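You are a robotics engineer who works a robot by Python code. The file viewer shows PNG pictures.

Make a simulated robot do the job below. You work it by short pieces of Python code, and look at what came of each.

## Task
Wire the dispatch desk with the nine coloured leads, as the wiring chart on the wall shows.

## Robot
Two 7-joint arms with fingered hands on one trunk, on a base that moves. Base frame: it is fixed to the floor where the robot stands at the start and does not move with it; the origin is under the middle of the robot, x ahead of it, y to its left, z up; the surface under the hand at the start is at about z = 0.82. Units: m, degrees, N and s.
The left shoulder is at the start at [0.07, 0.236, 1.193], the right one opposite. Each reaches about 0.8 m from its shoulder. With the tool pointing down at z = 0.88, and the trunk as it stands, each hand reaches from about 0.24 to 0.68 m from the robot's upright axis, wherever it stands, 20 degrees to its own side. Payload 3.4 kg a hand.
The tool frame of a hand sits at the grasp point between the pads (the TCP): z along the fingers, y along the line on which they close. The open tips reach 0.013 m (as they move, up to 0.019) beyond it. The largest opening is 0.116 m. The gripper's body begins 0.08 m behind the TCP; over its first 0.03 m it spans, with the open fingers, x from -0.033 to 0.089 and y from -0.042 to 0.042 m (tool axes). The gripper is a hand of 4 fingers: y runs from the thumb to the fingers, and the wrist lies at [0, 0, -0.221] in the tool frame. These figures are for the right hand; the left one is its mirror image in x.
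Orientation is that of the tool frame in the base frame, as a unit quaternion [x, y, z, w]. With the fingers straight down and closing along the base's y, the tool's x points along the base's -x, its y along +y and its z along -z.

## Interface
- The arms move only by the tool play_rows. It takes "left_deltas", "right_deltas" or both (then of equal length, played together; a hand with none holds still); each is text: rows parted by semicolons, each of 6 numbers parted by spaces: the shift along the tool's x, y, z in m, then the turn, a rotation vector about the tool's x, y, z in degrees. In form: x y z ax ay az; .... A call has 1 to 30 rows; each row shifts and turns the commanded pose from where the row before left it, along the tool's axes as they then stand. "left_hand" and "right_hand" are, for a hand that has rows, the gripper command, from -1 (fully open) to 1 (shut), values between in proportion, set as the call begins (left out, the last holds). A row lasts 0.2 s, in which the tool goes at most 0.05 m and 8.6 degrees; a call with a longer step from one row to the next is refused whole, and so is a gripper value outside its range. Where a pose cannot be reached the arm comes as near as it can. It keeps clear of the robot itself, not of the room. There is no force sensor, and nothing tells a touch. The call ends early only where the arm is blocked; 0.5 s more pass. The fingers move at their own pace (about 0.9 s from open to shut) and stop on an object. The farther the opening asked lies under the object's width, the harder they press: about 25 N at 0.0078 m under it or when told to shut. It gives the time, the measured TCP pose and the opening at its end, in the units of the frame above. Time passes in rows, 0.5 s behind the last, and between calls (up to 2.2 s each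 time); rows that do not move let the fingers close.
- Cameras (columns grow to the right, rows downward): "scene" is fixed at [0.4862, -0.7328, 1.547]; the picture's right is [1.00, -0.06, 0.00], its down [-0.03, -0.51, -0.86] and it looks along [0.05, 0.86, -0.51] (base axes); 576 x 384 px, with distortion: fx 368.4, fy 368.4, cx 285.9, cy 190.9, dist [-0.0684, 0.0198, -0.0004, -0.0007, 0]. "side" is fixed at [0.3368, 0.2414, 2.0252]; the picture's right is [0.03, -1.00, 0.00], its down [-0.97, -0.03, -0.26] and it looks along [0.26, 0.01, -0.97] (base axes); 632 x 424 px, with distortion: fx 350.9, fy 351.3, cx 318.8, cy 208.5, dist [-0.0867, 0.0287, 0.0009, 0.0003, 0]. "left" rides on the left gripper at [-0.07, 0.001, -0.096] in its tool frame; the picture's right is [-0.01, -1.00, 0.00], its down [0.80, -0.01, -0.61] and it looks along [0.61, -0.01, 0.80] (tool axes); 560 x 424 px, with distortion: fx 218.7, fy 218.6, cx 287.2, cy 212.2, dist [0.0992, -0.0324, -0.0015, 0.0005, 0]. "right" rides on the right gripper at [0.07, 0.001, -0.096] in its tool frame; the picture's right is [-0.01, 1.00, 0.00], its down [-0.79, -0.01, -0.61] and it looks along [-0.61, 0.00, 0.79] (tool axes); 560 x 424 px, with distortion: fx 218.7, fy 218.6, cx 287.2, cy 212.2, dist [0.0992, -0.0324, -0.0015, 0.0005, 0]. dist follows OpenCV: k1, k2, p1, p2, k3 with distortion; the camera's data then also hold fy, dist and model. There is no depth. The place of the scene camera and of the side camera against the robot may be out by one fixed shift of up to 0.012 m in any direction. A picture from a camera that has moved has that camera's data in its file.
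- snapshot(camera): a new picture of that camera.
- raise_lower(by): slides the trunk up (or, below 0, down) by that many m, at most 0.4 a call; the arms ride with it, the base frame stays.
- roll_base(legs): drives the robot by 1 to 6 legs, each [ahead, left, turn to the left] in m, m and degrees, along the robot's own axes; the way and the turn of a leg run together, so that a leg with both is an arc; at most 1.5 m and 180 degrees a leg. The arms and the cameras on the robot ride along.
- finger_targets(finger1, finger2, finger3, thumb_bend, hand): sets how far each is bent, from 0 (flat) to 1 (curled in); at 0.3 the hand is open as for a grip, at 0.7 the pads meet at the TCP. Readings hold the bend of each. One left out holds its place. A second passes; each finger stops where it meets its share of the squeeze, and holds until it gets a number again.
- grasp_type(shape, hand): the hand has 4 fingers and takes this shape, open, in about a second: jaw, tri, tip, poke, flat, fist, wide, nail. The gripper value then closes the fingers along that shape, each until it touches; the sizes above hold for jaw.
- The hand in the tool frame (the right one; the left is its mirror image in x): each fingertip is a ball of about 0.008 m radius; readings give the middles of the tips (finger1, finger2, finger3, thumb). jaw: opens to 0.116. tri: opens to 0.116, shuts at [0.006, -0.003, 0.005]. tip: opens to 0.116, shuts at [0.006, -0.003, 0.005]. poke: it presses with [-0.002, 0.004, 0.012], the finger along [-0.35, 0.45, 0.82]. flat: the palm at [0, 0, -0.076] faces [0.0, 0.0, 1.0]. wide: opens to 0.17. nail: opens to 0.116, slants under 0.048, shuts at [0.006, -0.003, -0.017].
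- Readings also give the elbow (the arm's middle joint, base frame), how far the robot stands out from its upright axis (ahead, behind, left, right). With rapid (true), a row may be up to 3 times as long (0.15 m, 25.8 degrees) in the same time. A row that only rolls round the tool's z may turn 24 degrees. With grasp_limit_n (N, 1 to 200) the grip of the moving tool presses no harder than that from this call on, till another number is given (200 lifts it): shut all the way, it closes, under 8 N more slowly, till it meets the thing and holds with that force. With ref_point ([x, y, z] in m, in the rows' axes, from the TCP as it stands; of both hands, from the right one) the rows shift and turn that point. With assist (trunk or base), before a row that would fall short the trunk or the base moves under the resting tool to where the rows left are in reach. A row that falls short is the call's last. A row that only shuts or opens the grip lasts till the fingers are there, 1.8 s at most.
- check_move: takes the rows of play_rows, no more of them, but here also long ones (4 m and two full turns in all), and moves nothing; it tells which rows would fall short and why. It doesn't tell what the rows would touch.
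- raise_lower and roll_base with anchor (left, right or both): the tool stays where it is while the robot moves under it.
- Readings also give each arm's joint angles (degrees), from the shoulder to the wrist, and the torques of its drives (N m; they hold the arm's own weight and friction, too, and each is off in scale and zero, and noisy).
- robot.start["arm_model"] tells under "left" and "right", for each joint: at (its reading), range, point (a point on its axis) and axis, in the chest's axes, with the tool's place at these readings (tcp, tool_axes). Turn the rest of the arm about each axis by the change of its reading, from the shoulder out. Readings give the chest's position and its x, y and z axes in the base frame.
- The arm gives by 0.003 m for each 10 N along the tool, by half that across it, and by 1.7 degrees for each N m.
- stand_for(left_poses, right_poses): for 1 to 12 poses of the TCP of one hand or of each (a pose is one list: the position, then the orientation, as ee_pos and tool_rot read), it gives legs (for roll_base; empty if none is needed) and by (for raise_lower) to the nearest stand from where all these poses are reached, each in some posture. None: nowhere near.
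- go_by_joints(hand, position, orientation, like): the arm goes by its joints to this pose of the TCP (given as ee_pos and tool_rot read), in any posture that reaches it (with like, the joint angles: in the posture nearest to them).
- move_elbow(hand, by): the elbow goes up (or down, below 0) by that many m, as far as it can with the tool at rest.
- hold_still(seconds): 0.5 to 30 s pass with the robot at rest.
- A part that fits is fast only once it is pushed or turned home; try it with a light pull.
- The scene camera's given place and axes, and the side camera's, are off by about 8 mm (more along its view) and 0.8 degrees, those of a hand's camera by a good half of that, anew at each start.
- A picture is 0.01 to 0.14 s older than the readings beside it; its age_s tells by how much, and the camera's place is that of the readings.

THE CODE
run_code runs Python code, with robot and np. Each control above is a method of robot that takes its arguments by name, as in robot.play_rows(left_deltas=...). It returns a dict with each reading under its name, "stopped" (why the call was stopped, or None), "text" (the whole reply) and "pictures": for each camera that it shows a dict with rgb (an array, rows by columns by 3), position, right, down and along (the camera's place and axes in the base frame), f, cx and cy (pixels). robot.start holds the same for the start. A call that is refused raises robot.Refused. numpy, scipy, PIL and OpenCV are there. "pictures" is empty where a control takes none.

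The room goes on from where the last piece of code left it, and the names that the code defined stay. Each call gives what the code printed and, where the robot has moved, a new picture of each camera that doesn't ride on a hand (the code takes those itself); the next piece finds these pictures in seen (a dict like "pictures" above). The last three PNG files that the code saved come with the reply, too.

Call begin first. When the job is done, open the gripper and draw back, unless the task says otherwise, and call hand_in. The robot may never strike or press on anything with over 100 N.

Request:
begin()

```text
The code runs in /workdir/runs/start0.
clock: 0.0
left_ee_pos: [0.4642, 0.3667, 1.1094]
left_tool_rot: [-0.001, 1.0, -0.001, -0.001]
left_gripper_width: 0.1161
left_shape: jaw
left_bend: [0.3, 0.3, 0.3, 0.3]
left_fingertips: [[-0.0189, 0.0662, 0.0044], [0.0193, 0.0658, 0.0047], [0.0198, -0.0655, 0.0053], [-0.0183, -0.0666, 0.0055]]
left_joint angles: [87.8, 65.2, -62.7, 94.4, -89.0, 115.2, -60.8]
left_joint torques: [14.32, -0.34, 4.37, 0.07, 0.04, -0.12, -0.04]
left_elbow: [0.2086, 0.4739, 1.202]
right_ee_pos: [0.5326, 0.0006, 1.1884]
right_tool_rot: [0.0, 1.0, -0.001, -0.001]
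right_gripper_width: 0.116
right_shape: jaw
right_bend: [0.3, 0.3, 0.3, 0.3]
right_fingertips: [[0.0191, 0.0658, 0.0044], [-0.0189, 0.0654, 0.0055], [-0.0189, -0.0661, 0.0051], [0.0187, -0.0663, 0.005]]
right_joint angles: [121.7, -3.7, -105.5, 41.9, -56.2, 102.4, 135.0]
right_joint torques: [12.91, 1.91, 2.46, -3.73, -0.01, 0.15, -0.14]
right_elbow: [0.3051, -0.1918, 1.3297]
trunk travel left (down, up): [-0.7, 0.24]
robot x, y, heading: [0.0024, 0.0026, 0.1]
stands out: [0.583, 0.263, 0.544, 0.29]
chest position: [0.0032, 0.0019, 1.1941]
chest axes: [[1.0, 0.0, -0.003], [0.0, 1.0, -0.0015], [0.003, 0.0015, 1.0]]
at 0 s; pictures: scene, side
```

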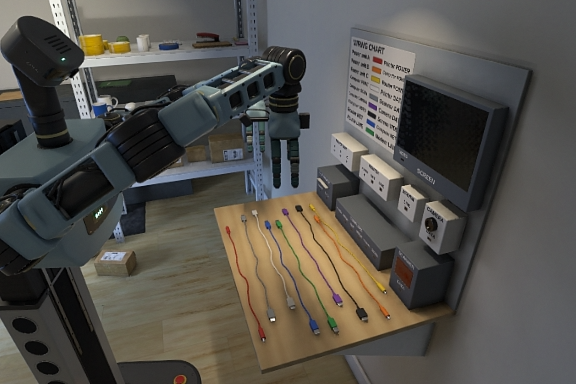

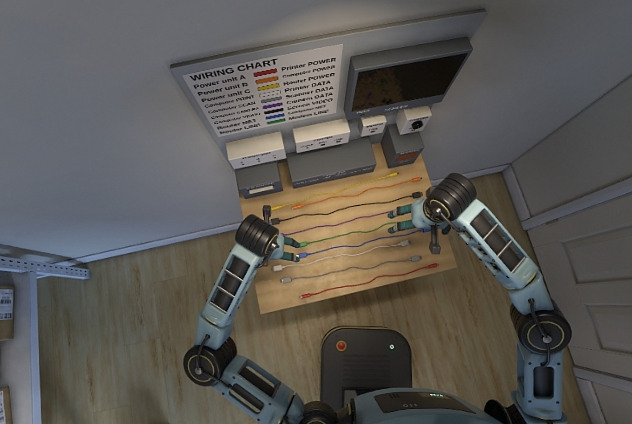

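```python
import numpy as np, cv2, time, json
from PIL import Image
print(robot.start.keys())
print(robot.start["arm_model"])
r=robot.snapshot(camera="left"); L=r["pictures"]["left"]
r=robot.snapshot(camera="right"); R=r["pictures"]["right"]
print(r['text'])
print({k:v for k,v in R.items() if k!='rgb'})
print({k:v for k,v in robot.start['pictures']['side'].items() if k!='rgb'})
def up(a,s=2): return cv2.resize(a,None,fx=s,fy=s,interpolation=cv2.INTER_CUBIC)
Image.fromarray(up(L['rgb'])).save('L.png'); Image.fromarray(up(R['rgb'])).save('R.png')
Image.fromarray(up(robot.start['pictures']['side']['rgb'][0:320,160:500],4)).save('S.png')
```

```text
dict_keys(['stopped', 'text', 'clock', 'left_ee_pos', 'left_tool_rot', 'left_gripper_width', 'left_shape', 'left_bend', 'left_fingertips', 'left_joint angles', 'left_joint torques', 'left_elbow', 'right_ee_pos', 'right_tool_rot', 'right_gripper_width', 'right_shape', 'right_bend', 'right_fingertips', 'right_joint angles', 'right_joint torques', 'right_elbow', 'trunk travel left (down, up)', 'robot x, y, heading', 'stands out', 'chest position', 'chest axes', 'pictures', 'arm_model'])
{'left': {'at': [87.8, 65.19, -62.69, 94.36, -89.04, 115.24, -60.82], 'range': [[-66.0, 170.0], [-23.0, 147.0], [-147.0, 147.0], [2.0, 144.0], [-164.0, 164.0], [-115.0, 115.0], [-172.0, 172.0]], 'point': [[0.0664, 0.1674, 0.0005], [0.0664, 0.2343, 0.0006], [0.1008, 0.3088, -0.0005], [0.2047, 0.4718, 0.0093], [0.295, 0.4541, 0.0515], [0.4576, 0.363, 0.1401], [0.4579, 0.3631, 0.0851]], 'axis': [[0.0, -1.0, -0.0015], [0.0353, -0.0015, 0.9994], [-0.4194, -0.9077, 0.0135], [0.3848, -0.1912, -0.903], [-0.7879, 0.4415, -0.4293], [0.4871, 0.8734, 0.0042], [-0.0048, -0.0021, 1.0]], 'slides': [False, False, False, False, False, False, False], 'tcp': [0.4587,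 0.3635, -0.0813], 'tool_axes': [[-1.0, -0.0006, -0.0048], [-0.0006, 1.0, 0.0021], [0.0048, 0.0021, -1.0]]}, 'right': {'at': [121.74, -3.65, -105.48, 41.94, -56.21, 102.44, 134.99], 'range': [[-66.0, 170.0], [-23.0, 147.0], [-147.0, 147.0], [2.0, 144.0], [-164.0, 164.0], [-115.0, 115.0], [-172.0, 172.0]], 'point': [[0.0664, -0.171, 0.0], [0.0664, -0.2379, -0.0001], [0.1359, -0.2327, 0.0432], [0.3007, -0.1931, 0.1369], [0.382, -0.1454, 0.1739], [0.5243, -0.003, 0.2194], [0.5245, -0.0029, 0.1644]], 'axis': [[0.0, -1.0, -0.0015], [0.5287, 0.0013, -0.8488], [0.8471, 0.0629, 0.5277], [-0.5239, 0.2651, 0.8094], [0.6895, 0.6899, 0.2204], [-0.7069, 0.7073, -0.0021], [0.005, 0.002, -1.0]], 'slides': [False, False, False, False, False, False, False], 'tcp': [0.5254, -0.0026, -0.0021], 'tool_axes': [[-1.0, 0.0001, -0.005], [0.0001, 1.0, 0.002], [0.005, 0.002, -1.0]]}}
taken
{'position': array([0.4627, 0.0021, 1.2834]), 'right': array([ 0.0082,  1.    , -0.0016]), 'down': array([ 0.7951, -0.0056,  0.6064]), 'along': array([ 0.6064, -0.0062, -0.7952]), 'f': 218.7, 'cx': 287.2, 'cy': 212.2, 'fy': 218.6, 'dist': array([ 0.0992, -0.0324, -0.0015,  0.0005,  0.    ]), 'model': 'radial', 'age_s': 0.044}
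{'position': array([0.3368, 0.2414, 2.0252]), 'right': array([ 0.026 , -0.9997,  0.    ]), 'down': array([-0.9664, -0.0251, -0.2559]), 'along': array([ 0.2558,  0.0067, -0.9667]), 'f': 350.9, 'cx': 318.8, 'cy': 208.5, 'fy': 351.3, 'dist': array([-0.0867,  0.0287,  0.0009,  0.0003,  0.    ]), 'model': 'radial', 'age_s': 0.037}
at 0 s; pictures: L.png, R.png, S.png
```

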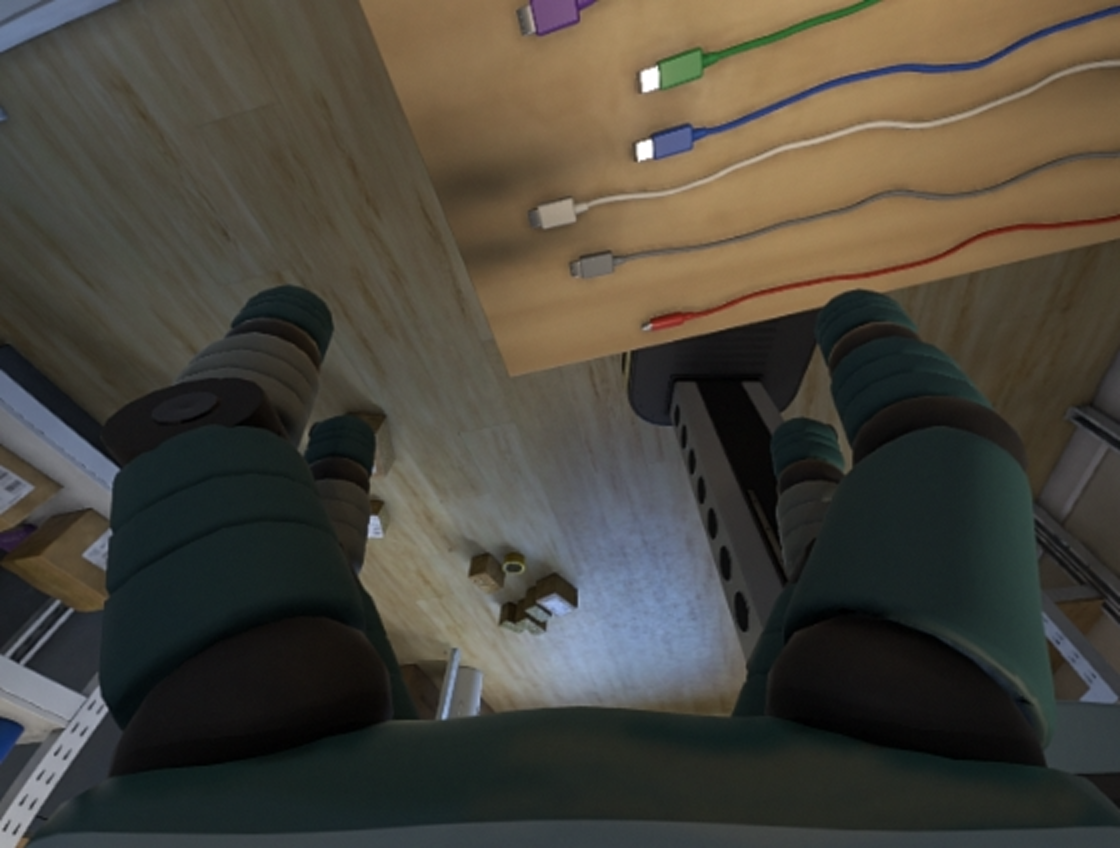

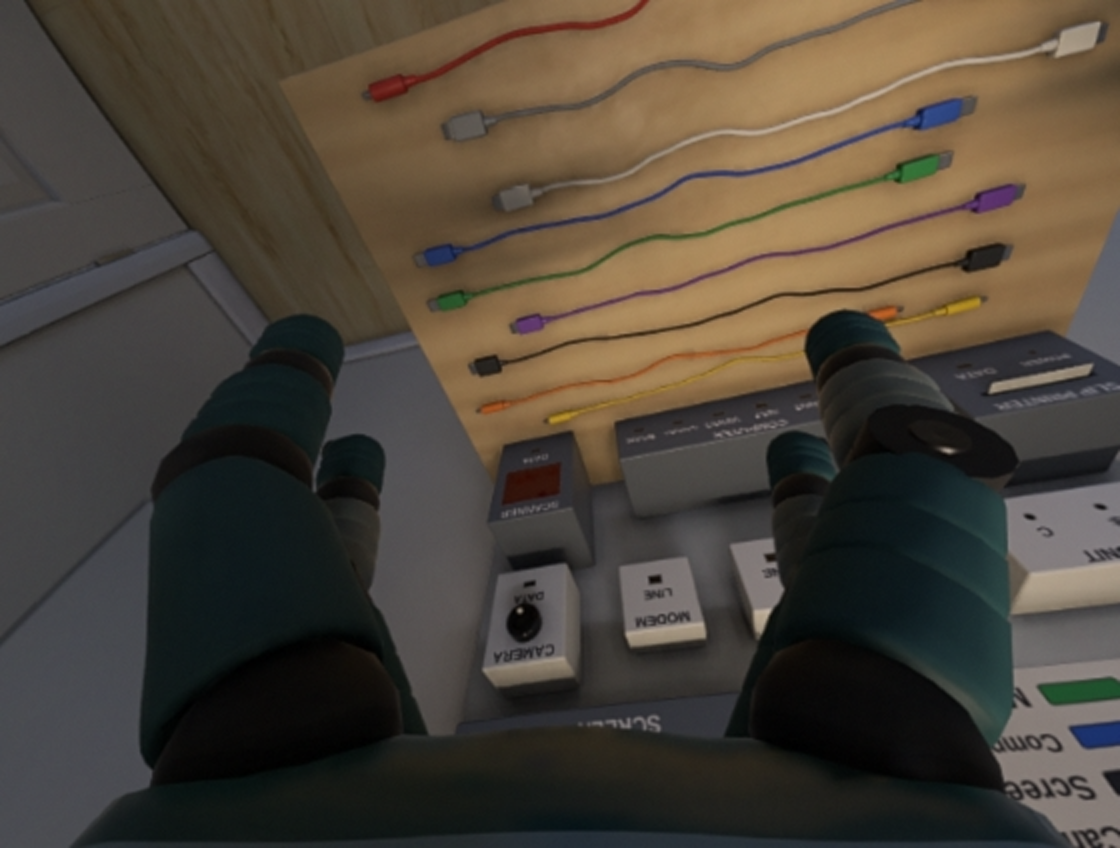

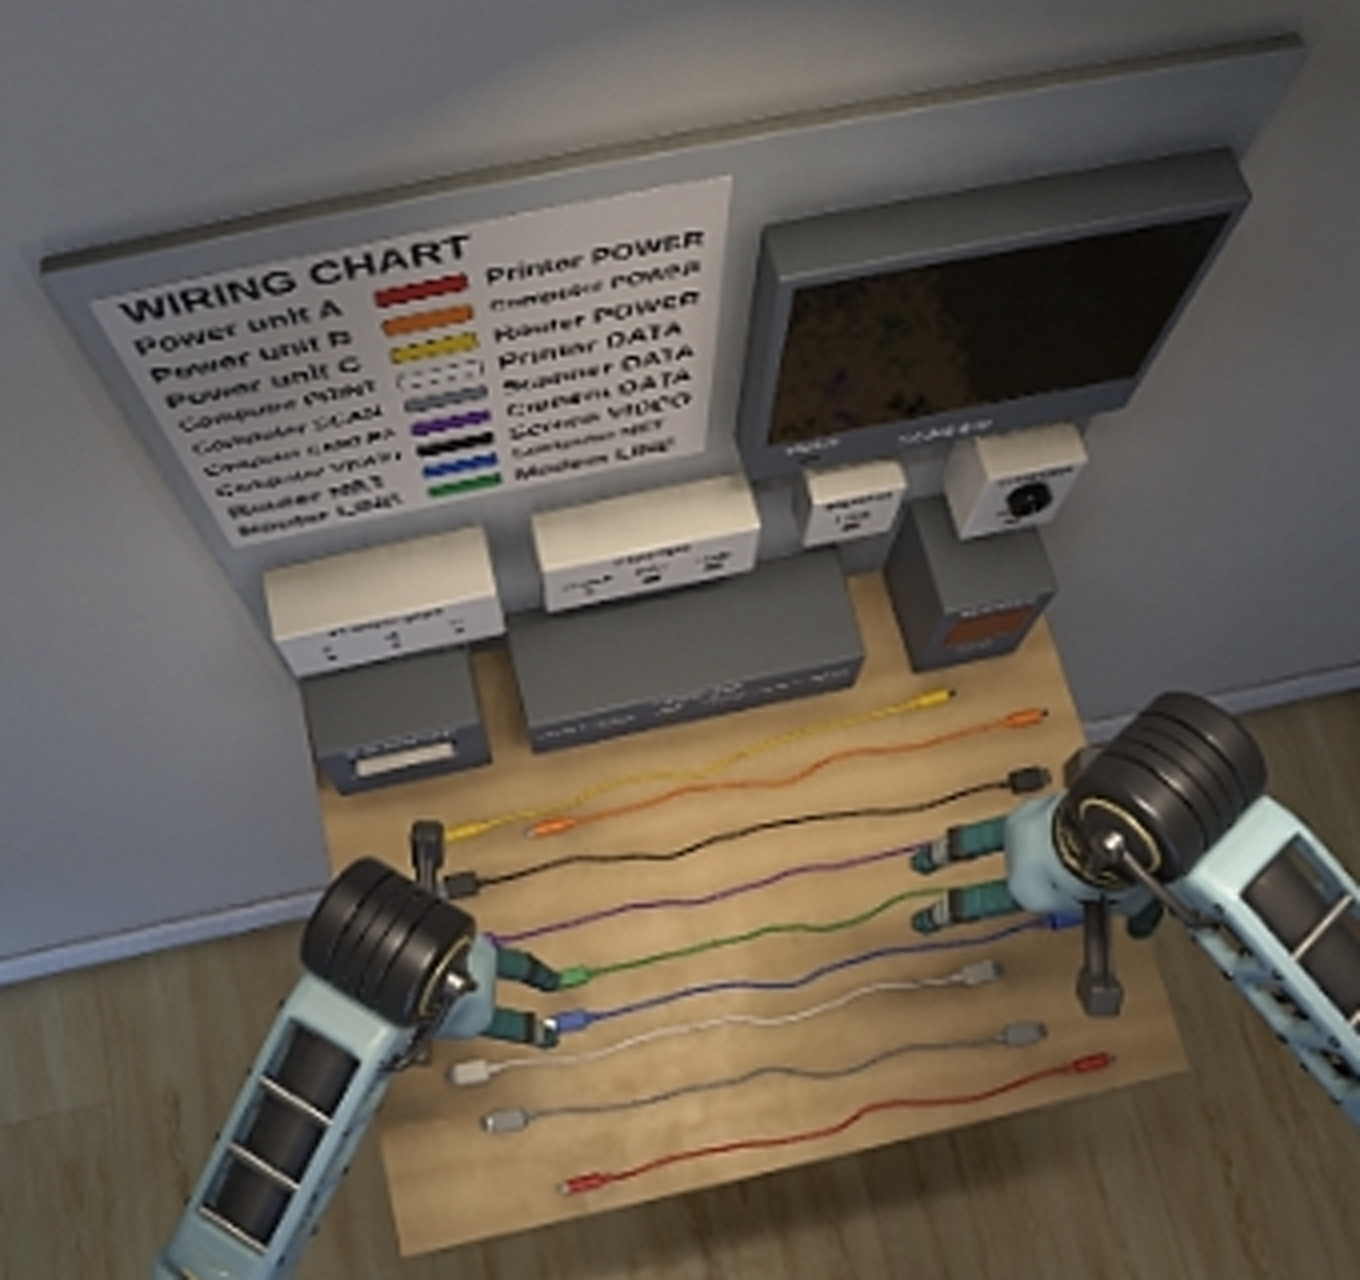

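```python
lib = r'''
import numpy as np, cv2, time, pickle
from PIL import Image
from scipy.spatial.transform import Rotation as Rot, Slerp
from scipy.optimize import least_squares
np.set_printoptions(precision=4, suppress=True, linewidth=160)
def A(*a): return np.array(a if len(a)>1 else a[0],float)
def unit(v): v=np.asarray(v,float); return v/np.linalg.norm(v)
def Kmat(c): return np.array([[c['f'],0,c['cx']],[0,c.get('fy',c['f']),c['cy']],[0,0,1.]])
def camR(c):
    M=np.stack([c['right'],c['down'],c['along']],1)
    u,s,vt=np.linalg.svd(M); return u@vt
def undist(c,uv):
    uv=np.asarray(uv,float).reshape(-1,1,2)
    return cv2.undistortPointsIter(uv,Kmat(c),np.asarray(c['dist'],float),None,None,(3,60,1e-10)).reshape(-1,2)
def ray(c,uv):
    p=undist(c,uv)[0]
    return np.asarray(c['position'],float), unit(camR(c)@A(p[0],p[1],1))
def proj(c,P):
    P=np.asarray(P,float); one=P.ndim==1
    Q=(P.reshape(-1,3)-c['position'])@camR(c)
    x=Q[:,0]/Q[:,2]; y=Q[:,1]/Q[:,2]; k1,k2,p1,p2,k3=c['dist']
    r2=x*x+y*y; g=1+k1*r2+k2*r2*r2+k3*r2**3
    xd=x*g+2*p1*x*y+p2*(r2+2*x*x); yd=y*g+p1*(r2+2*y*y)+2*p2*x*y
    o=np.stack([c['f']*xd+c['cx'],c.get('fy',c['f'])*yd+c['cy']],1)
    return o[0] if one else o
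def hit(c,uv,p0,n):
    o,d=ray(c,uv); return o+d*((np.asarray(p0)-o)@n)/(d@n)
def hitz(c,uv,z): return hit(c,uv,A(0,0,z),A(0,0,1))
def tri(obs):
    M=np.zeros((3,3)); b=np.zeros(3); rs=[]
    for c,uv in obs:
        o,d=ray(c,uv); Pm=np.eye(3)-np.outer(d,d); M+=Pm; b+=Pm@o; rs.append((o,Pm))
    X=np.linalg.solve(M,b)
    return X,[round(float(np.linalg.norm(Pm@(X-o))),4) for o,Pm in rs]
def up(a,s=2): return cv2.resize(a,None,fx=s,fy=s,interpolation=cv2.INTER_CUBIC)
def save(a,n): Image.fromarray(np.ascontiguousarray(a)).save(n)
def gam(a,g=0.7): return (255*(a/255.)**g).astype(np.uint8)
def crop(c,u0,v0,u1,v1,s=4,g=1.0,grid=20,marks=()):
    im=c['rgb'] if isinstance(c,dict) else c
    u0=max(0,int(u0));v0=max(0,int(v0));u1=min(im.shape[1],int(u1));v1=min(im.shape[0],int(v1))
    a=up(gam(im[v0:v1,u0:u1],g),s).copy()
    if grid:
        for u in range(-(-u0//grid)*grid,u1,grid):
            x=int((u-u0+.5)*s); cv2.line(a,(x,0),(x,8),(255,255,0),1); cv2.putText(a,str(u),(x+2,18),0,0.4,(255,255,0),1)
        for v in range(-(-v0//grid)*grid,v1,grid):
            y=int((v-v0+.5)*s); cv2.line(a,(0,y),(8,y),(255,255,0),1); cv2.putText(a,str(v),(10,y+4),0,0.4,(255,255,0),1)
    for m in marks:
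        cv2.drawMarker(a,(int(round((m[0]-u0+.5)*s-.5)),int(round((m[1]-v0+.5)*s-.5))),(0,255,255),cv2.MARKER_CROSS,9,1)
    return a
'''
open('lib0.py','w').write(lib); exec(lib)
S0=robot.start['pictures']['side']; C0=robot.start['pictures']['scene']; L0=L; R0=R
def sp(x,y): return (160+(x+.5)/4-.5,(y+.5)/4-.5)
for n,p in dict(fl=(402,1256),fr=(1190,1070)).items():
    print(n,hitz(S0,sp(*p),0.82))
print(hitz(L0,(511/2,376/2),0.82), hitz(R0,(281/2,79/2),0.82))
print(tri([(S0,sp(402,1256)),(L0,(511/2,376/2)),(C0,(214,208))]))
print(tri([(S0,sp(1190,1070)),(R0,(281/2,79/2)),(C0,(261,369))]))
save(crop(C0,300,20,540,330,4,0.8),'C.png')
```

```text
fl [0.2901 0.4352 0.82  ]
fr [ 0.4593 -0.2329  0.82  ]
[0.3039 0.4286 0.82  ] [ 0.4676 -0.2334  0.82  ]
(array([0.2887, 0.4358, 0.7954]), [0.0033, 0.0032, 0.0005])
(array([ 0.4634, -0.2402,  0.8043]), [0.0027, 0.0045, 0.0019])
at 0 s; pictures: C.png
```

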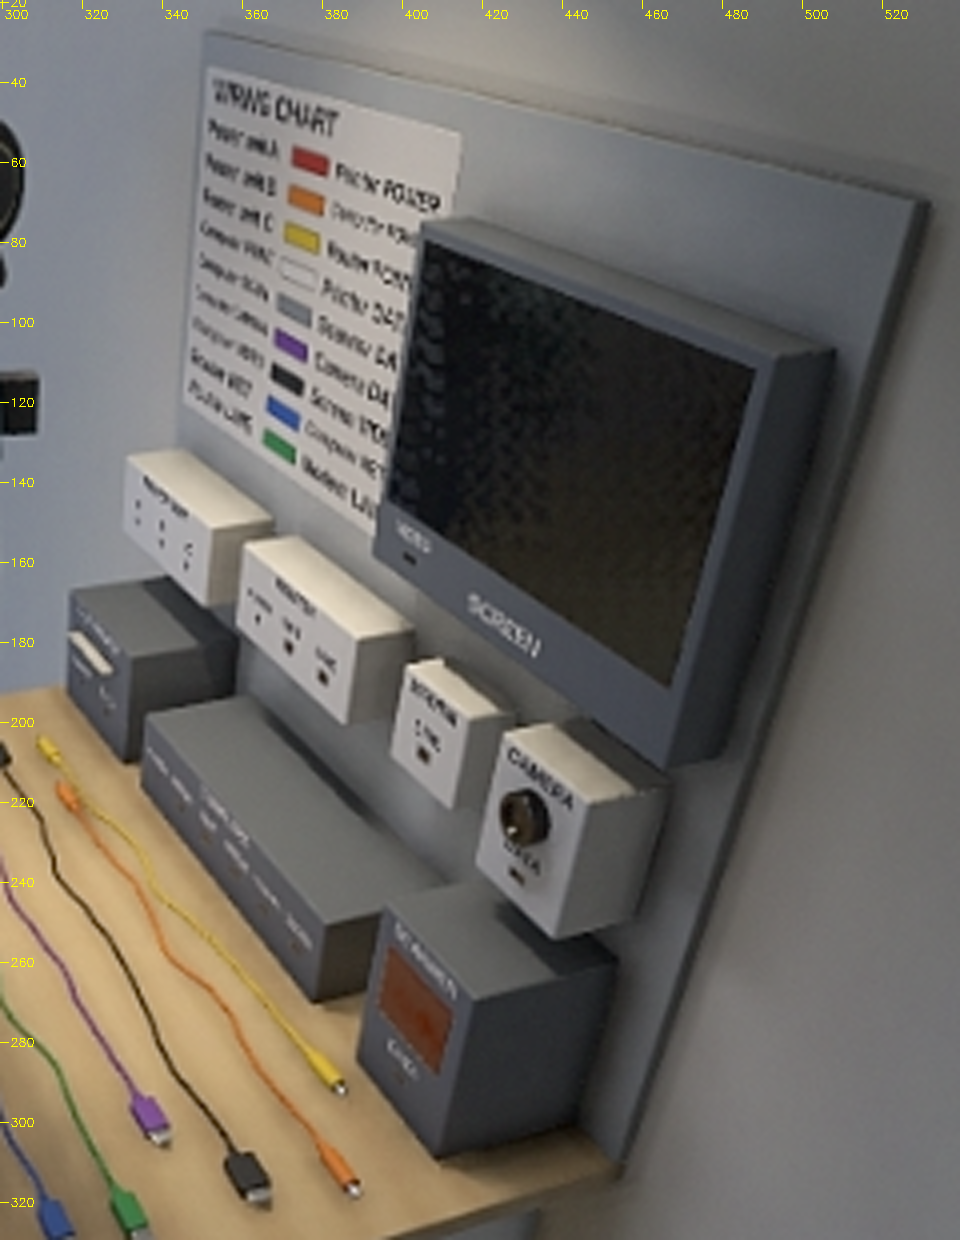

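```python
def cp(x,y): return (300+(x+.5)/4-.5,20+(y+.5)/4-.5)
def rp(x,y): return ((x+.5)/2-.5,(y+.5)/2-.5)
th=np.radians(14.4); O=A(0.376,0.098,0)
RD=Rot.from_euler('z',th).as_matrix()
toD=lambda P:(np.asarray(P)-O)@RD
F={
'powA':[(S0,sp(331,656)),(C0,cp(137,521))],
'powB':[(S0,sp(396,644)),(C0,cp(162,543)),(R0,rp(1101,507))],
'powC':[(S0,sp(461,631)),(C0,cp(186,566)),(R0,rp(1031,517))],
'rpow':[(S0,sp(588,590)),(C0,cp(257,619))],
'rnet':[(S0,sp(651,578)),(C0,cp(289,648))],
'rline':[(S0,sp(714,565)),(C0,cp(323,677)),(R0,rp(770,557))],
'mline':[(S0,sp(851,528)),(C0,cp(423,755)),(R0,rp(655,579))],
'cam':[(C0,cp(516,876)),(R0,rp(529,583))],
'scr':[(S0,sp(812,458)),(C0,cp(409,559))],
'scan':[(C0,cp(400,1078)),(R0,rp(535,450))],
'cscan':[(C0,cp(295,944)),(R0,rp(641,430))],
'comp_tr':[(S0,sp(863,655)),(C0,cp(323,924)),(R0,rp(621,456))],
'comp_br':[(S0,sp(853,686)),(C0,cp(315,1001)),(R0,rp(615,421))],
'comp_tl':[(S0,sp(528,724)),(C0,cp(146,712))],
'prn_tr':[(S0,sp(484,719)),(C0,cp(133,655))],
'prn_tl':[(S0,sp(324,750)),(C0,cp(70,590))],
'scan_tr':[(S0,sp(1056,590)),(C0,cp(478,998)),(R0,rp(488,518))],
'scan_tl':[(S0,sp(940,613)),(C0,cp(385,907)),(R0,rp(572,506))],
'board_tr':[(S0,sp(1304,48)),(C0,cp(915,204))],
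'scr_tr':[(S0,sp(1250,197)),(C0,cp(776,359))],
'scr_tl':[(S0,sp(775,276)),(C0,cp(421,226))],
'pow_tl':[(S0,sp(273,641)),(C0,cp(127,456))],
'pow_tr':[(S0,sp(497,596)),(C0,cp(212,531))],
}
for k,o in F.items():
    X,e=tri(o); print(k,toD(X),e)
```

```text
powA [0.4539 0.2916 0.9963] [0.0057, 0.0057]
powB [0.4529 0.2364 1.0048] [0.0017, 0.0095, 0.0082]
powC [0.451  0.1847 1.0064] [0.0019, 0.0096, 0.0081]
rpow [0.4631 0.0821 0.9984] [0.0048, 0.0048]
rnet [0.4626 0.0308 0.9986] [0.0041, 0.0041]
rline [ 0.4614 -0.023   1.0075] [0.0025, 0.0078, 0.0071]
mline [ 0.4699 -0.1378  1.0084] [0.0021, 0.0071, 0.0074]
cam [ 0.448  -0.2704  1.0069] [0.0064, 0.0064]
scr [ 0.4696 -0.0877  1.128 ] [0.0042, 0.0042]
scan [ 0.4036 -0.2622  0.8431] [0.0062, 0.0062]
cscan [ 0.4036 -0.1224  0.8454] [0.0066, 0.0066]
comp_tr [ 0.4058 -0.1494  0.8846] [0.0018, 0.0068, 0.0063]
comp_br [ 0.4066 -0.1517  0.8126] [0.0026, 0.0046, 0.0064]
comp_tl [0.406  0.1513 0.8811] [0.0046, 0.0046]
prn_tr [0.4057 0.186  0.9192] [0.0038, 0.0038]
prn_tl [0.4054 0.322  0.9188] [0.0075, 0.0075]
scan_tr [ 0.4049 -0.3077  0.9495] [0.0015, 0.0027, 0.0034]
scan_tl [ 0.407  -0.2089  0.9465] [0.0037, 0.0071, 0.0083]
board_tr [ 0.5099 -0.3466  1.4143] [0.0034, 0.0034]
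scr_tr [ 0.4708 -0.3311  1.342 ] [0.0038, 0.0038]
scr_tl [ 0.4745 -0.0406  1.338 ] [0.0064, 0.0064]
pow_tl [0.4545 0.3254 1.0466] [0.0047, 0.0047]
pow_tr [0.4532 0.1532 1.0457] [0.0038, 0.0038]
at 0 s; pictures: none, as the robot has not moved
```

```python
lib = r'''
ST={}
def upd(r):
    for k,v in r.items():
        if k not in('pictures','text'): ST[k]=v
    if r.get('stopped'): print('STOPPED:',r['stopped'])
    return r
def fromD(p): return O+RD@np.asarray(p,float)
def toD(P): return (np.asarray(P,float)-O)@RD
def pose(h):
    "TCP pose in the desk frame"
    return toD(ST[h+'_ee_pos']), RD.T@Rot.from_quat(ST[h+'_tool_rot']).as_matrix()
def rotm(ax,deg): return Rot.from_euler(ax,deg,degrees=True).as_matrix()
def ori(h,yaw,pitch,camtop=False,roll=0):
    "fingers tilted by pitch from straight down toward heading yaw; camera behind (or on top)"
    R=np.diag([-1.,1,-1])
    if (h=='left')!=camtop: R=R@rotm('z',180)
    return rotm('z',yaw)@rotm('x',roll)@rotm('y',-pitch)@R
def rows_between(p0,R0,p1,R1,step=0.035,ang=7.5,nmin=1):
    rv=Rot.from_matrix(R0.T@R1).as_rotvec()
    n=int(max(nmin,np.ceil(np.linalg.norm(p1-p0)/step-1e-9),np.ceil(np.degrees(np.linalg.norm(rv))/ang-1e-9)))
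    out=[];Rc=R0
    for i in range(n):
        out.append(np.r_[Rc.T@(p1-p0)/n,np.degrees(rv)/n]); Rc=Rc@Rot.from_rotvec(rv/n).as_matrix()
    return out
def txt(rows): return '; '.join(' '.join('%.5f'%x for x in r) for r in rows)
def path_rows(h,wps,step=0.035,ang=7.5,nmin=1,start=None):
    p,R=start if start is not None else pose(h); rows=[]
    for p1,R1 in wps:
        p1=p if p1 is None else np.asarray(p1,float); R1=R if R1 is None else R1
        rows+=rows_between(p,R,p1,R1,step,ang,nmin); p,R=p1,R1
    return rows,(p,R)
def check(h,wps):
    rows,_=path_rows(h,wps,step=0.1,ang=20)
    return robot.check_move(**{h+'_deltas':txt(rows)})['text']
def errs(h,p,R):
    q,Q=pose(h); return q-p,np.degrees(Rot.from_matrix(Q@R.T).as_rotvec())
def snap(h):
    c=dict(robot.snapshot(camera=h)['pictures'][h])
    c['position']=toD(c['position'])
    for k in('right','down','along'): c[k]=np.asarray(c[k])@RD
    if h in('left','right'): c['tcp']=pose(h)
    c['name']=h
    return c
def info(h):
    p,R=pose(h); print(h,'p',p,'z',R[:,2],'x',R[:,0],'w',ST[h+'_gripper_width'],'q',ST[h+'_joint angles'],'elb',toD(ST[h+'_elbow']))
'''
open('lib1.py','w').write(lib); exec(lib)
upd(robot.start)
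r=upd(robot.roll_base(legs=[[0,0,14.3],[0.10,0,0]]))
print(r['text'])
info('left');info('right')
```

```text
clock: 2.9
left_ee_pos: [0.456, 0.4983, 1.1093]
left_tool_rot: [-0.127, 0.992, -0.001, -0.001]
left_gripper_width: 0.1161
left_shape: jaw
left_bend: [0.3, 0.3, 0.3, 0.3]
left_fingertips: [[-0.0189, 0.0662, 0.0044], [0.0193, 0.0658, 0.0047], [0.0198, -0.0655, 0.0053], [-0.0183, -0.0666, 0.0055]]
left_joint angles: [87.8, 65.2, -62.7, 94.3, -89.0, 115.3, -60.8]
left_joint torques: [13.91, -0.78, 3.84, -0.11, -0.03, -0.24, -0.11]
left_elbow: [0.1813, 0.5339, 1.2033]
right_ee_pos: [0.612, 0.1595, 1.1882]
right_tool_rot: [-0.126, 0.992, -0.001, 0.0]
right_gripper_width: 0.116
right_shape: jaw
right_bend: [0.3, 0.3, 0.3, 0.3]
right_fingertips: [[0.0191, 0.0658, 0.0044], [-0.0189, 0.0654, 0.0055], [-0.0189, -0.0661, 0.0051], [0.0187, -0.0663, 0.005]]
right_joint angles: [121.7, -3.8, -105.5, 41.6, -56.2, 102.6, 134.8]
right_joint torques: [11.59, 1.29, 2.49, -3.75, 0.07, 0.2, -0.14]
right_elbow: [0.4423, -0.0813, 1.3317]
trunk travel left (down, up): [-0.7, 0.24]
robot x, y, heading: [0.0968, 0.024, 14.7]
stands out: [0.582, 0.263, 0.544, 0.29]
chest position: [0.1014, 0.0275, 1.1946]
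chest axes: [[0.9679, 0.2514, -0.0022], [-0.2514, 0.9679, -0.0015], [0.0017, 0.002, 1.0]]
left p [0.177  0.3678 1.1093] z [-0.0022 -0.0017 -1.    ] x [-1.     -0.0033  0.0022] w 0.1161 q [87.8, 65.2, -62.7, 94.3, -89.0, 115.3, -60.8] elb [-0.0802  0.4706  1.2033]
right p [0.2439 0.0009 1.1882] z [-0.0002 -0.002  -1.    ] x [-1.     -0.0014  0.0003] w 0.116 q [121.7, -3.8, -105.5, 41.6, -56.2, 102.6, 134.8] elb [ 0.0196 -0.1902  1.3317]
at 3 s; pictures: scene, side
```

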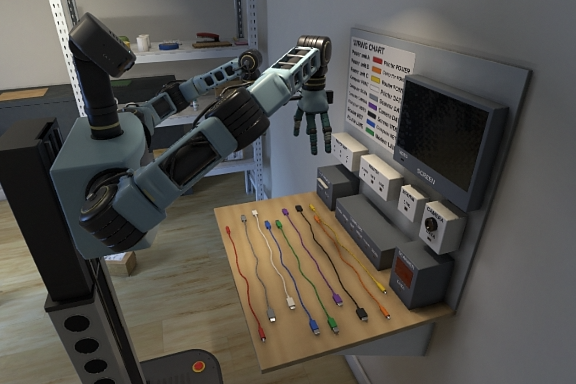

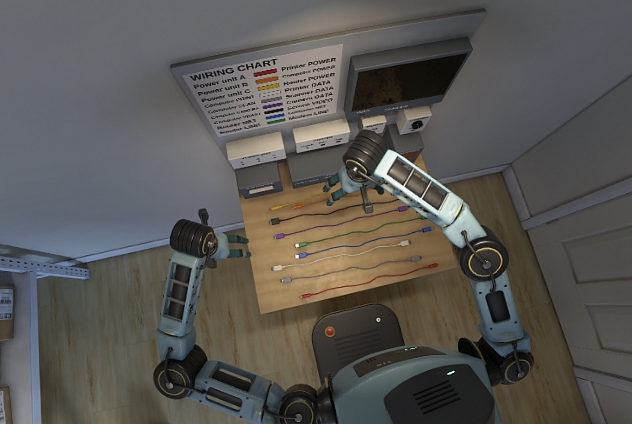

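```python
lib = r'''
AM=robot.start['arm_model']
def fk_chest(h,q):
    m=AM[h]; R=np.eye(3); t=np.zeros(3); pts=[];axs=[]
    for i in range(7):
        a=unit(m['axis'][i]); p=A(m['point'][i])
        pts.append(R@p+t); axs.append(R@a)
        Ri=Rot.from_rotvec(a*np.radians(q[i]-m['at'][i])).as_matrix()
        t=t+R@(p-Ri@p); R=R@Ri
    return R@A(m['tcp'])+t, R@A(m['tool_axes']).T, np.array(pts), np.array(axs)
def chest():
    return toD(ST['chest position']), RD.T@A(ST['chest axes']).T
def fk(h,q,ch=None):
    cp_,cR=ch or chest(); p,R,pts,axs=fk_chest(h,q)
    return cp_+cR@p,cR@R,cp_+pts@cR.T,axs@cR.T
def ik(h,p,R,q0,ch=None,margin=6,it=80,wnull=0.0):
    ch=ch or chest(); rg=A(AM[h]['range']); lo=rg[:,0]+margin; hi=rg[:,1]-margin
    q=np.clip(A(q0),lo,hi)
    for k in range(it):
        P,Q,pts,axs=fk(h,q,ch)
        e=np.r_[p-P,0.3*Rot.from_matrix(R@Q.T).as_rotvec()]
        if np.linalg.norm(e)<2e-4: break
        J=np.vstack([np.cross(axs,P-pts).T,0.3*axs.T]); free=np.ones(7,bool)
        for _ in range(3):
            Jf=J*free; dq=np.degrees(Jf.T@np.linalg.solve(Jf@Jf.T+4e-4*np.eye(6),e))
            bad=((q<=lo)&(dq<0))|((q>=hi)&(dq>0))
            if not bad.any(): break
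            free&=~bad
        m=np.abs(dq).max()
        q=np.clip(q+dq*min(1,20/max(m,1e-9)),lo,hi)
    return q,np.linalg.norm(e)
def iks(h,p,R,ch=None,n=24,seed=0):
    rng=np.random.default_rng(seed); rg=A(AM[h]['range']); out=[]
    for i in range(n):
        q,e=ik(h,A(p),R,rng.uniform(rg[:,0],rg[:,1]),ch,it=50)
        if e<1e-3: out.append((np.min(np.minimum(q-rg[:,0],rg[:,1]-q)),q,fk(h,q,ch)[2][3]))
    return sorted(out,key=lambda x:-x[0])
def play(h,rows,grip=None,**kw):
    r=None
    for i in range(0,len(rows),30):
        a={h+'_deltas':txt(rows[i:i+30])}; a.update(kw)
        if grip is not None and i==0: a[h+'_hand']=float(grip)
        r=upd(robot.play_rows(**a))
        if r.get('stopped'): break
    return r
def go(h,wps,grip=None,step=0.035,ang=7.5,nmin=1,quiet=False,**kw):
    rows,(p,R)=path_rows(h,wps,step,ang,nmin)
    r=play(h,rows,grip,**kw)
    e,a=errs(h,p,R)
    if not quiet or np.linalg.norm(e)>0.003: print(h,'at',pose(h)[0],'err mm',(e*1000).round(1),'deg',a.round(1),'w',ST[h+'_gripper_width'])
    return r
def mv(h,p=None,R=None,**kw): return go(h,[(p,R)],**kw)
def goj(h,p,R,like=None):
    a=dict(hand=h,position=[float(x) for x in fromD(p)],orientation=[float(x) for x in Rot.from_matrix(RD@R).as_quat()])
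    if like is not None: a['like']=[float(x) for x in like]
    r=upd(robot.go_by_joints(**a)); e,an=errs(h,A(p),R); print(h,'goj err',(e*1000).round(1),an.round(1),ST[h+'_joint angles']); return r
'''
open('lib2.py','w').write(lib); exec(lib)
for h in('left','right'):
    print(fk(h,ST[h+'_joint angles'])[0],pose(h)[0])
print(chest())
print(check('right',[(A(0.28,-0.12,1.05),ori('right',0,45))]))
print(check('right',[(A(0.28,-0.12,1.05),ori('right',0,45)),(A(0.32,-0.1,0.9),ori('right',0,45))]))
```

```text
[0.1738 0.3649 1.1117] [0.177  0.3678 1.1093]
[ 0.2421 -0.0013  1.1916] [0.2439 0.0009 1.1882]
(array([-0.2835,  0.    ,  1.1946]), array([[ 1.    , -0.0028,  0.0021],
       [ 0.0028,  1.    ,  0.0015],
       [-0.0022, -0.0015,  1.    ]]))
every row is in reach
right fingertips at the last pose, as now bent (base frame): [[0.652, 0.112, 1.034], [0.678, 0.119, 1.06], [0.711, -0.009, 1.06], [0.685, -0.016, 1.033]]
every row is in reach
right fingertips at the last pose, as now bent (base frame): [[0.685, 0.142, 0.884], [0.711, 0.148, 0.91], [0.744, 0.021, 0.91], [0.718, 0.014, 0.883]]
at 3 s; pictures: scene, side
```

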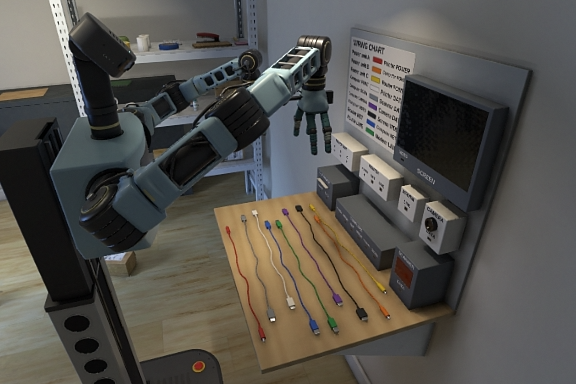

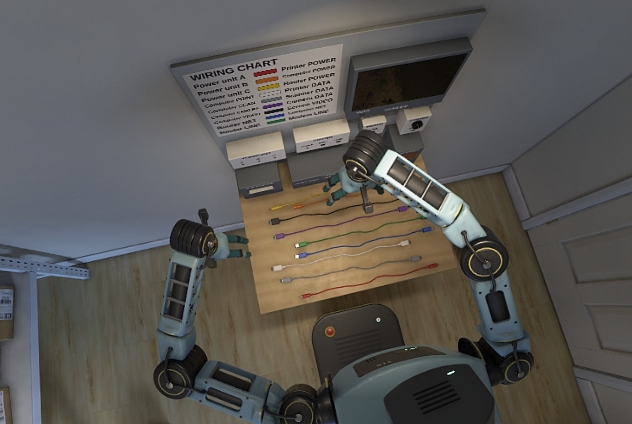

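```python
SV=[]
mv('right',A(0.30,0.0,1.13),ori('right',0,45))
info('right')
c=snap('right'); SV.append(c); save(up(gam(c['rgb'][::-1,::-1],0.8),2),'a.png')
mv('right',A(0.34,-0.12,1.0),ori('right',0,45))
c=snap('right'); SV.append(c); save(up(gam(c['rgb'][::-1,::-1],0.8),2),'b.png')
mv('right',A(0.33,-0.05,0.90),ori('right',0,35))
c=snap('right'); SV.append(c); save(up(gam(c['rgb'][::-1,::-1],0.7),2),'c.png')
info('right')
```

```text
right at [ 0.3033 -0.0012  1.1291] err mm [ 3.3 -1.2 -0.9] deg [-0.1  0.3  0.2] w 0.116
right p [ 0.3033 -0.0012  1.1291] z [ 0.7033  0.0023 -0.7109] x [-0.7109 -0.0037 -0.7033] w 0.116 q [116.0, 16.0, -102.5, 93.0, -109.9, 74.0, 171.8] elb [ 0.0307 -0.2851  1.3049]
right at [ 0.3403 -0.1206  1.002 ] err mm [ 0.3 -0.6  2. ] deg [ 0.4 -0.3 -0.1] w 0.116
right at [ 0.3244 -0.0477  0.9022] err mm [-5.6  2.3  2.2] deg [-0.2 -0.1 -0. ] w 0.116
right p [ 0.3244 -0.0477  0.9022] z [ 0.5743 -0.0031 -0.8186] x [-0.8186 -0.002  -0.5743] w 0.116 q [87.3, 19.7, -105.5, 84.9, -127.5, 62.8, 169.8] elb [ 0.0492 -0.3046  1.1713]
at 9 s; pictures: scene, side, a.png, b.png, c.png
```

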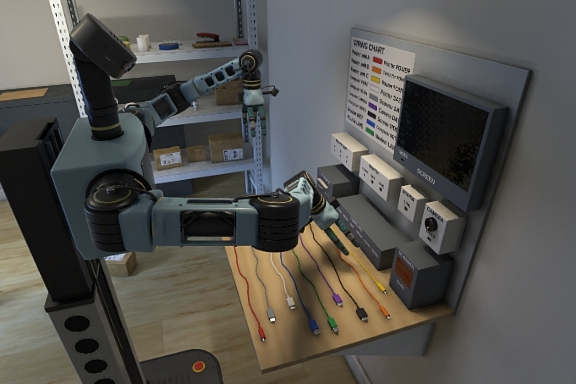

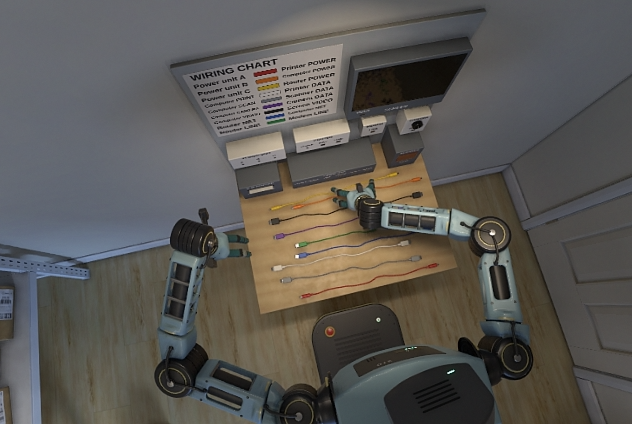

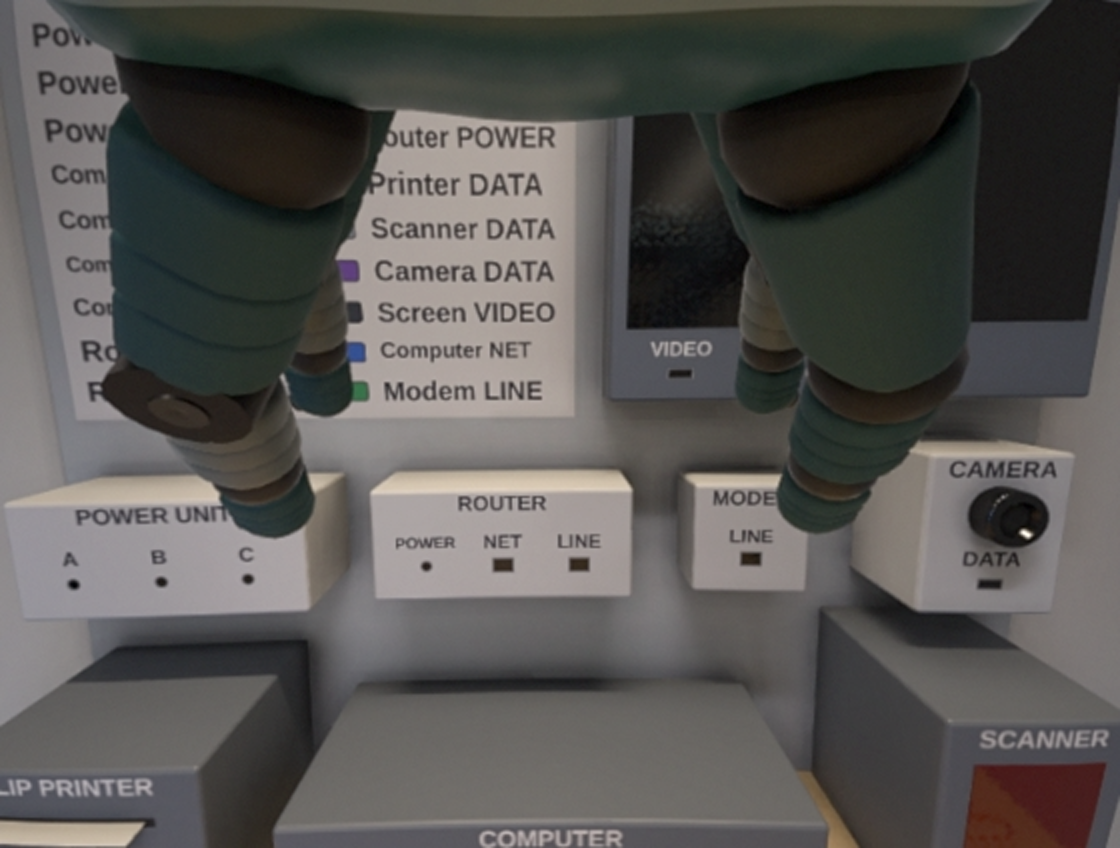

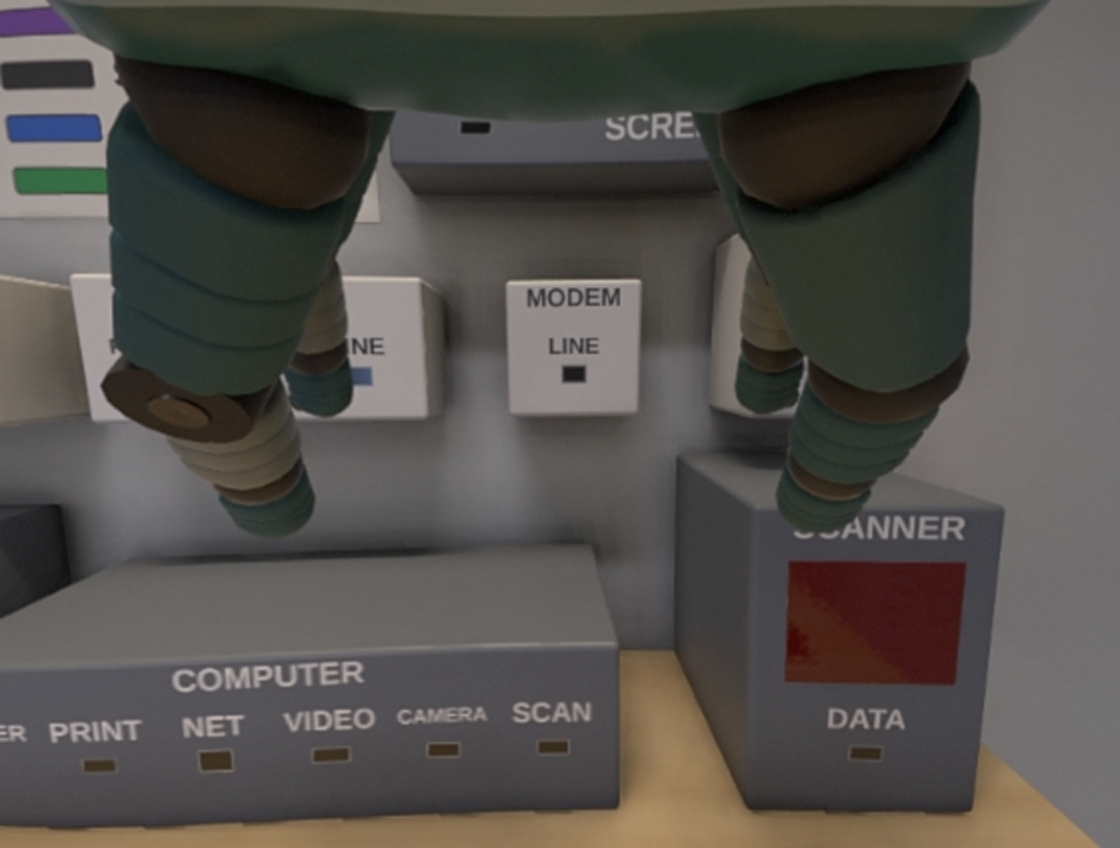

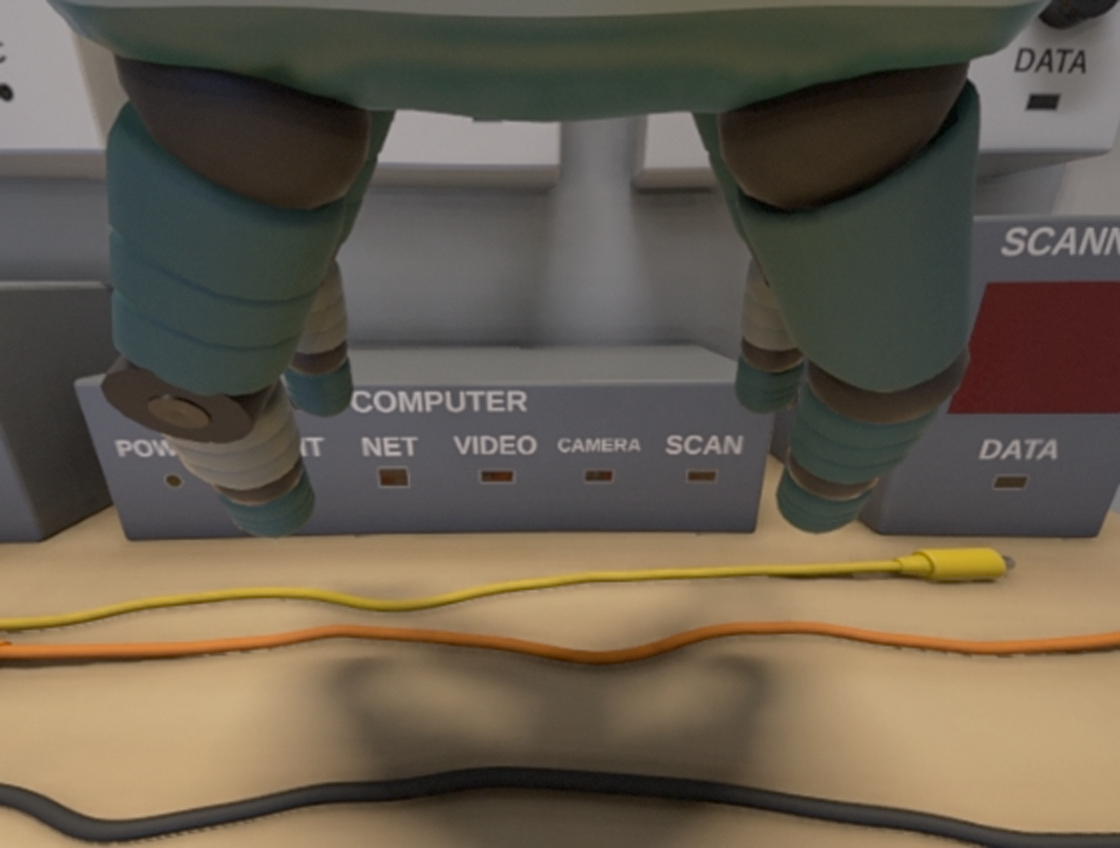

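```python
upd(robot.hold_still(seconds=0.5)); print(pose('right')[0],ST['chest position'],ST['robot x, y, heading'])
upd(robot.hold_still(seconds=1)); print(pose('right')[0],ST['chest position'],ST['robot x, y, heading'])
mv('right',A(0.28,-0.05,0.98),ori('right',0,35))
for i in range(2):
    upd(robot.hold_still(seconds=0.5)); print(pose('right')[0],ST['chest position'],ST['robot x, y, heading'])
ims=[]
for sh in('tip','nail'):
    r=upd(robot.grasp_type(shape=sh,hand='right'))
    print(sh,ST['right_fingertips'],ST['right_bend'],ST['right_gripper_width'])
    row=[gam(snap('right')['rgb'][::-1,::-1],0.7)]
    for g in(0.0,0.4,0.7,1.0):
        play('right',[np.zeros(6)],grip=g)
        print(g,ST['right_fingertips'],ST['right_bend'],ST['right_gripper_width'],pose('right')[0])
        if g in(0.4,0.7,1.0): row.append(gam(snap('right')['rgb'][::-1,::-1],0.7))
    save(np.vstack([np.hstack(row[:2]),np.hstack(row[2:])]),sh+'.png')
```

```text
[ 0.3247 -0.0472  0.9024] [0.1022, 0.0269, 1.1917] [0.0968, 0.024, 14.7]
[ 0.3248 -0.0472  0.9024] [0.1022, 0.0269, 1.1917] [0.0968, 0.024, 14.7]
right at [ 0.2822 -0.0529  0.9773] err mm [ 2.2 -2.9 -2.7] deg [-0.3 -0.2  0.1] w 0.116
[ 0.2824 -0.0526  0.9777] [0.103, 0.0279, 1.1974] [0.0968, 0.024, 14.7]
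[ 0.2816 -0.0517  0.979 ] [0.1031, 0.0279, 1.1974] [0.0968, 0.024, 14.7]
tip [[0.0191, 0.0658, 0.0044], [-0.0189, 0.0654, 0.0055], [-0.0189, -0.0661, 0.0051], [0.0187, -0.0663, 0.005]] [0.3, 0.3, 0.3, 0.3] 0.116
0.0 [[0.0184, 0.0368, 0.0048], [-0.019, 0.0369, 0.0052], [-0.0192, -0.0364, 0.0051], [0.0192, -0.0376, 0.0039]] [0.5, 0.5, 0.5, 0.5] 0.0578 [ 0.2816 -0.0517  0.9791]
0.4 [[0.0192, 0.0239, 0.003], [-0.0185, 0.0237, 0.0033], [-0.0187, -0.0241, 0.0035], [0.019, -0.025, 0.0046]] [0.59, 0.59, 0.59, 0.58] 0.0341 [ 0.2816 -0.0517  0.979 ]
0.7 [[0.0196, 0.0161, 0.0041], [-0.019, 0.0156, 0.0039], [-0.0192, -0.0163, 0.0038], [0.0191, -0.0162, 0.0041]] [0.65, 0.65, 0.65, 0.64] 0.0174 [ 0.2816 -0.0517  0.979 ]
1.0 [[0.0194, 0.0063, 0.005], [-0.0193, 0.0046, 0.0035], [-0.0191, -0.006, 0.0045], [0.019, -0.0042, 0.0038]] [0.71, 0.72, 0.71, 0.7] 0.0 [ 0.2816 -0.0517  0.979 ]
nail [[0.0192, 0.061, 0.0072], [-0.0191, 0.0616, 0.006], [-0.0189, -0.057, 0.0081], [0.0189, -0.0641, 0.0063]] [0.34, 0.33, 0.36, 0.29] 0.1151
0.0 [[0.0189, 0.0235, -0.0077], [-0.0192, 0.0236, -0.0076], [-0.0195, -0.0234, -0.0095], [0.0188, -0.028, -0.008]] [0.61, 0.61, 0.61, 0.48] 0.0572 [ 0.2816 -0.0517  0.9791]
0.4 [[0.0184, 0.024, -0.0158], [-0.0193, 0.0233, -0.0163], [-0.0181, -0.0234, -0.0165], [0.019, -0.0248, -0.0166]] [0.63, 0.63, 0.63, 0.48] 0.0326 [ 0.2816 -0.0517  0.979 ]
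0.7 [[0.0187, 0.0168, -0.0178], [-0.0193, 0.0153, -0.0176], [-0.0186, -0.0156, -0.0181], [0.0191, -0.0165, -0.0165]] [0.7, 0.7, 0.7, 0.48] 0.0169 [ 0.2817 -0.0517  0.9791]
1.0 [[0.0189, 0.0048, -0.0186], [-0.0186, 0.0051, -0.0191], [-0.0193, -0.0053, -0.0191], [0.0195, -0.0047, -0.0196]] [0.77, 0.77, 0.77, 0.56] 0.0 [ 0.2816 -0.0517  0.979 ]
at 26 s; pictures: scene, side, tip.png, nail.png
```

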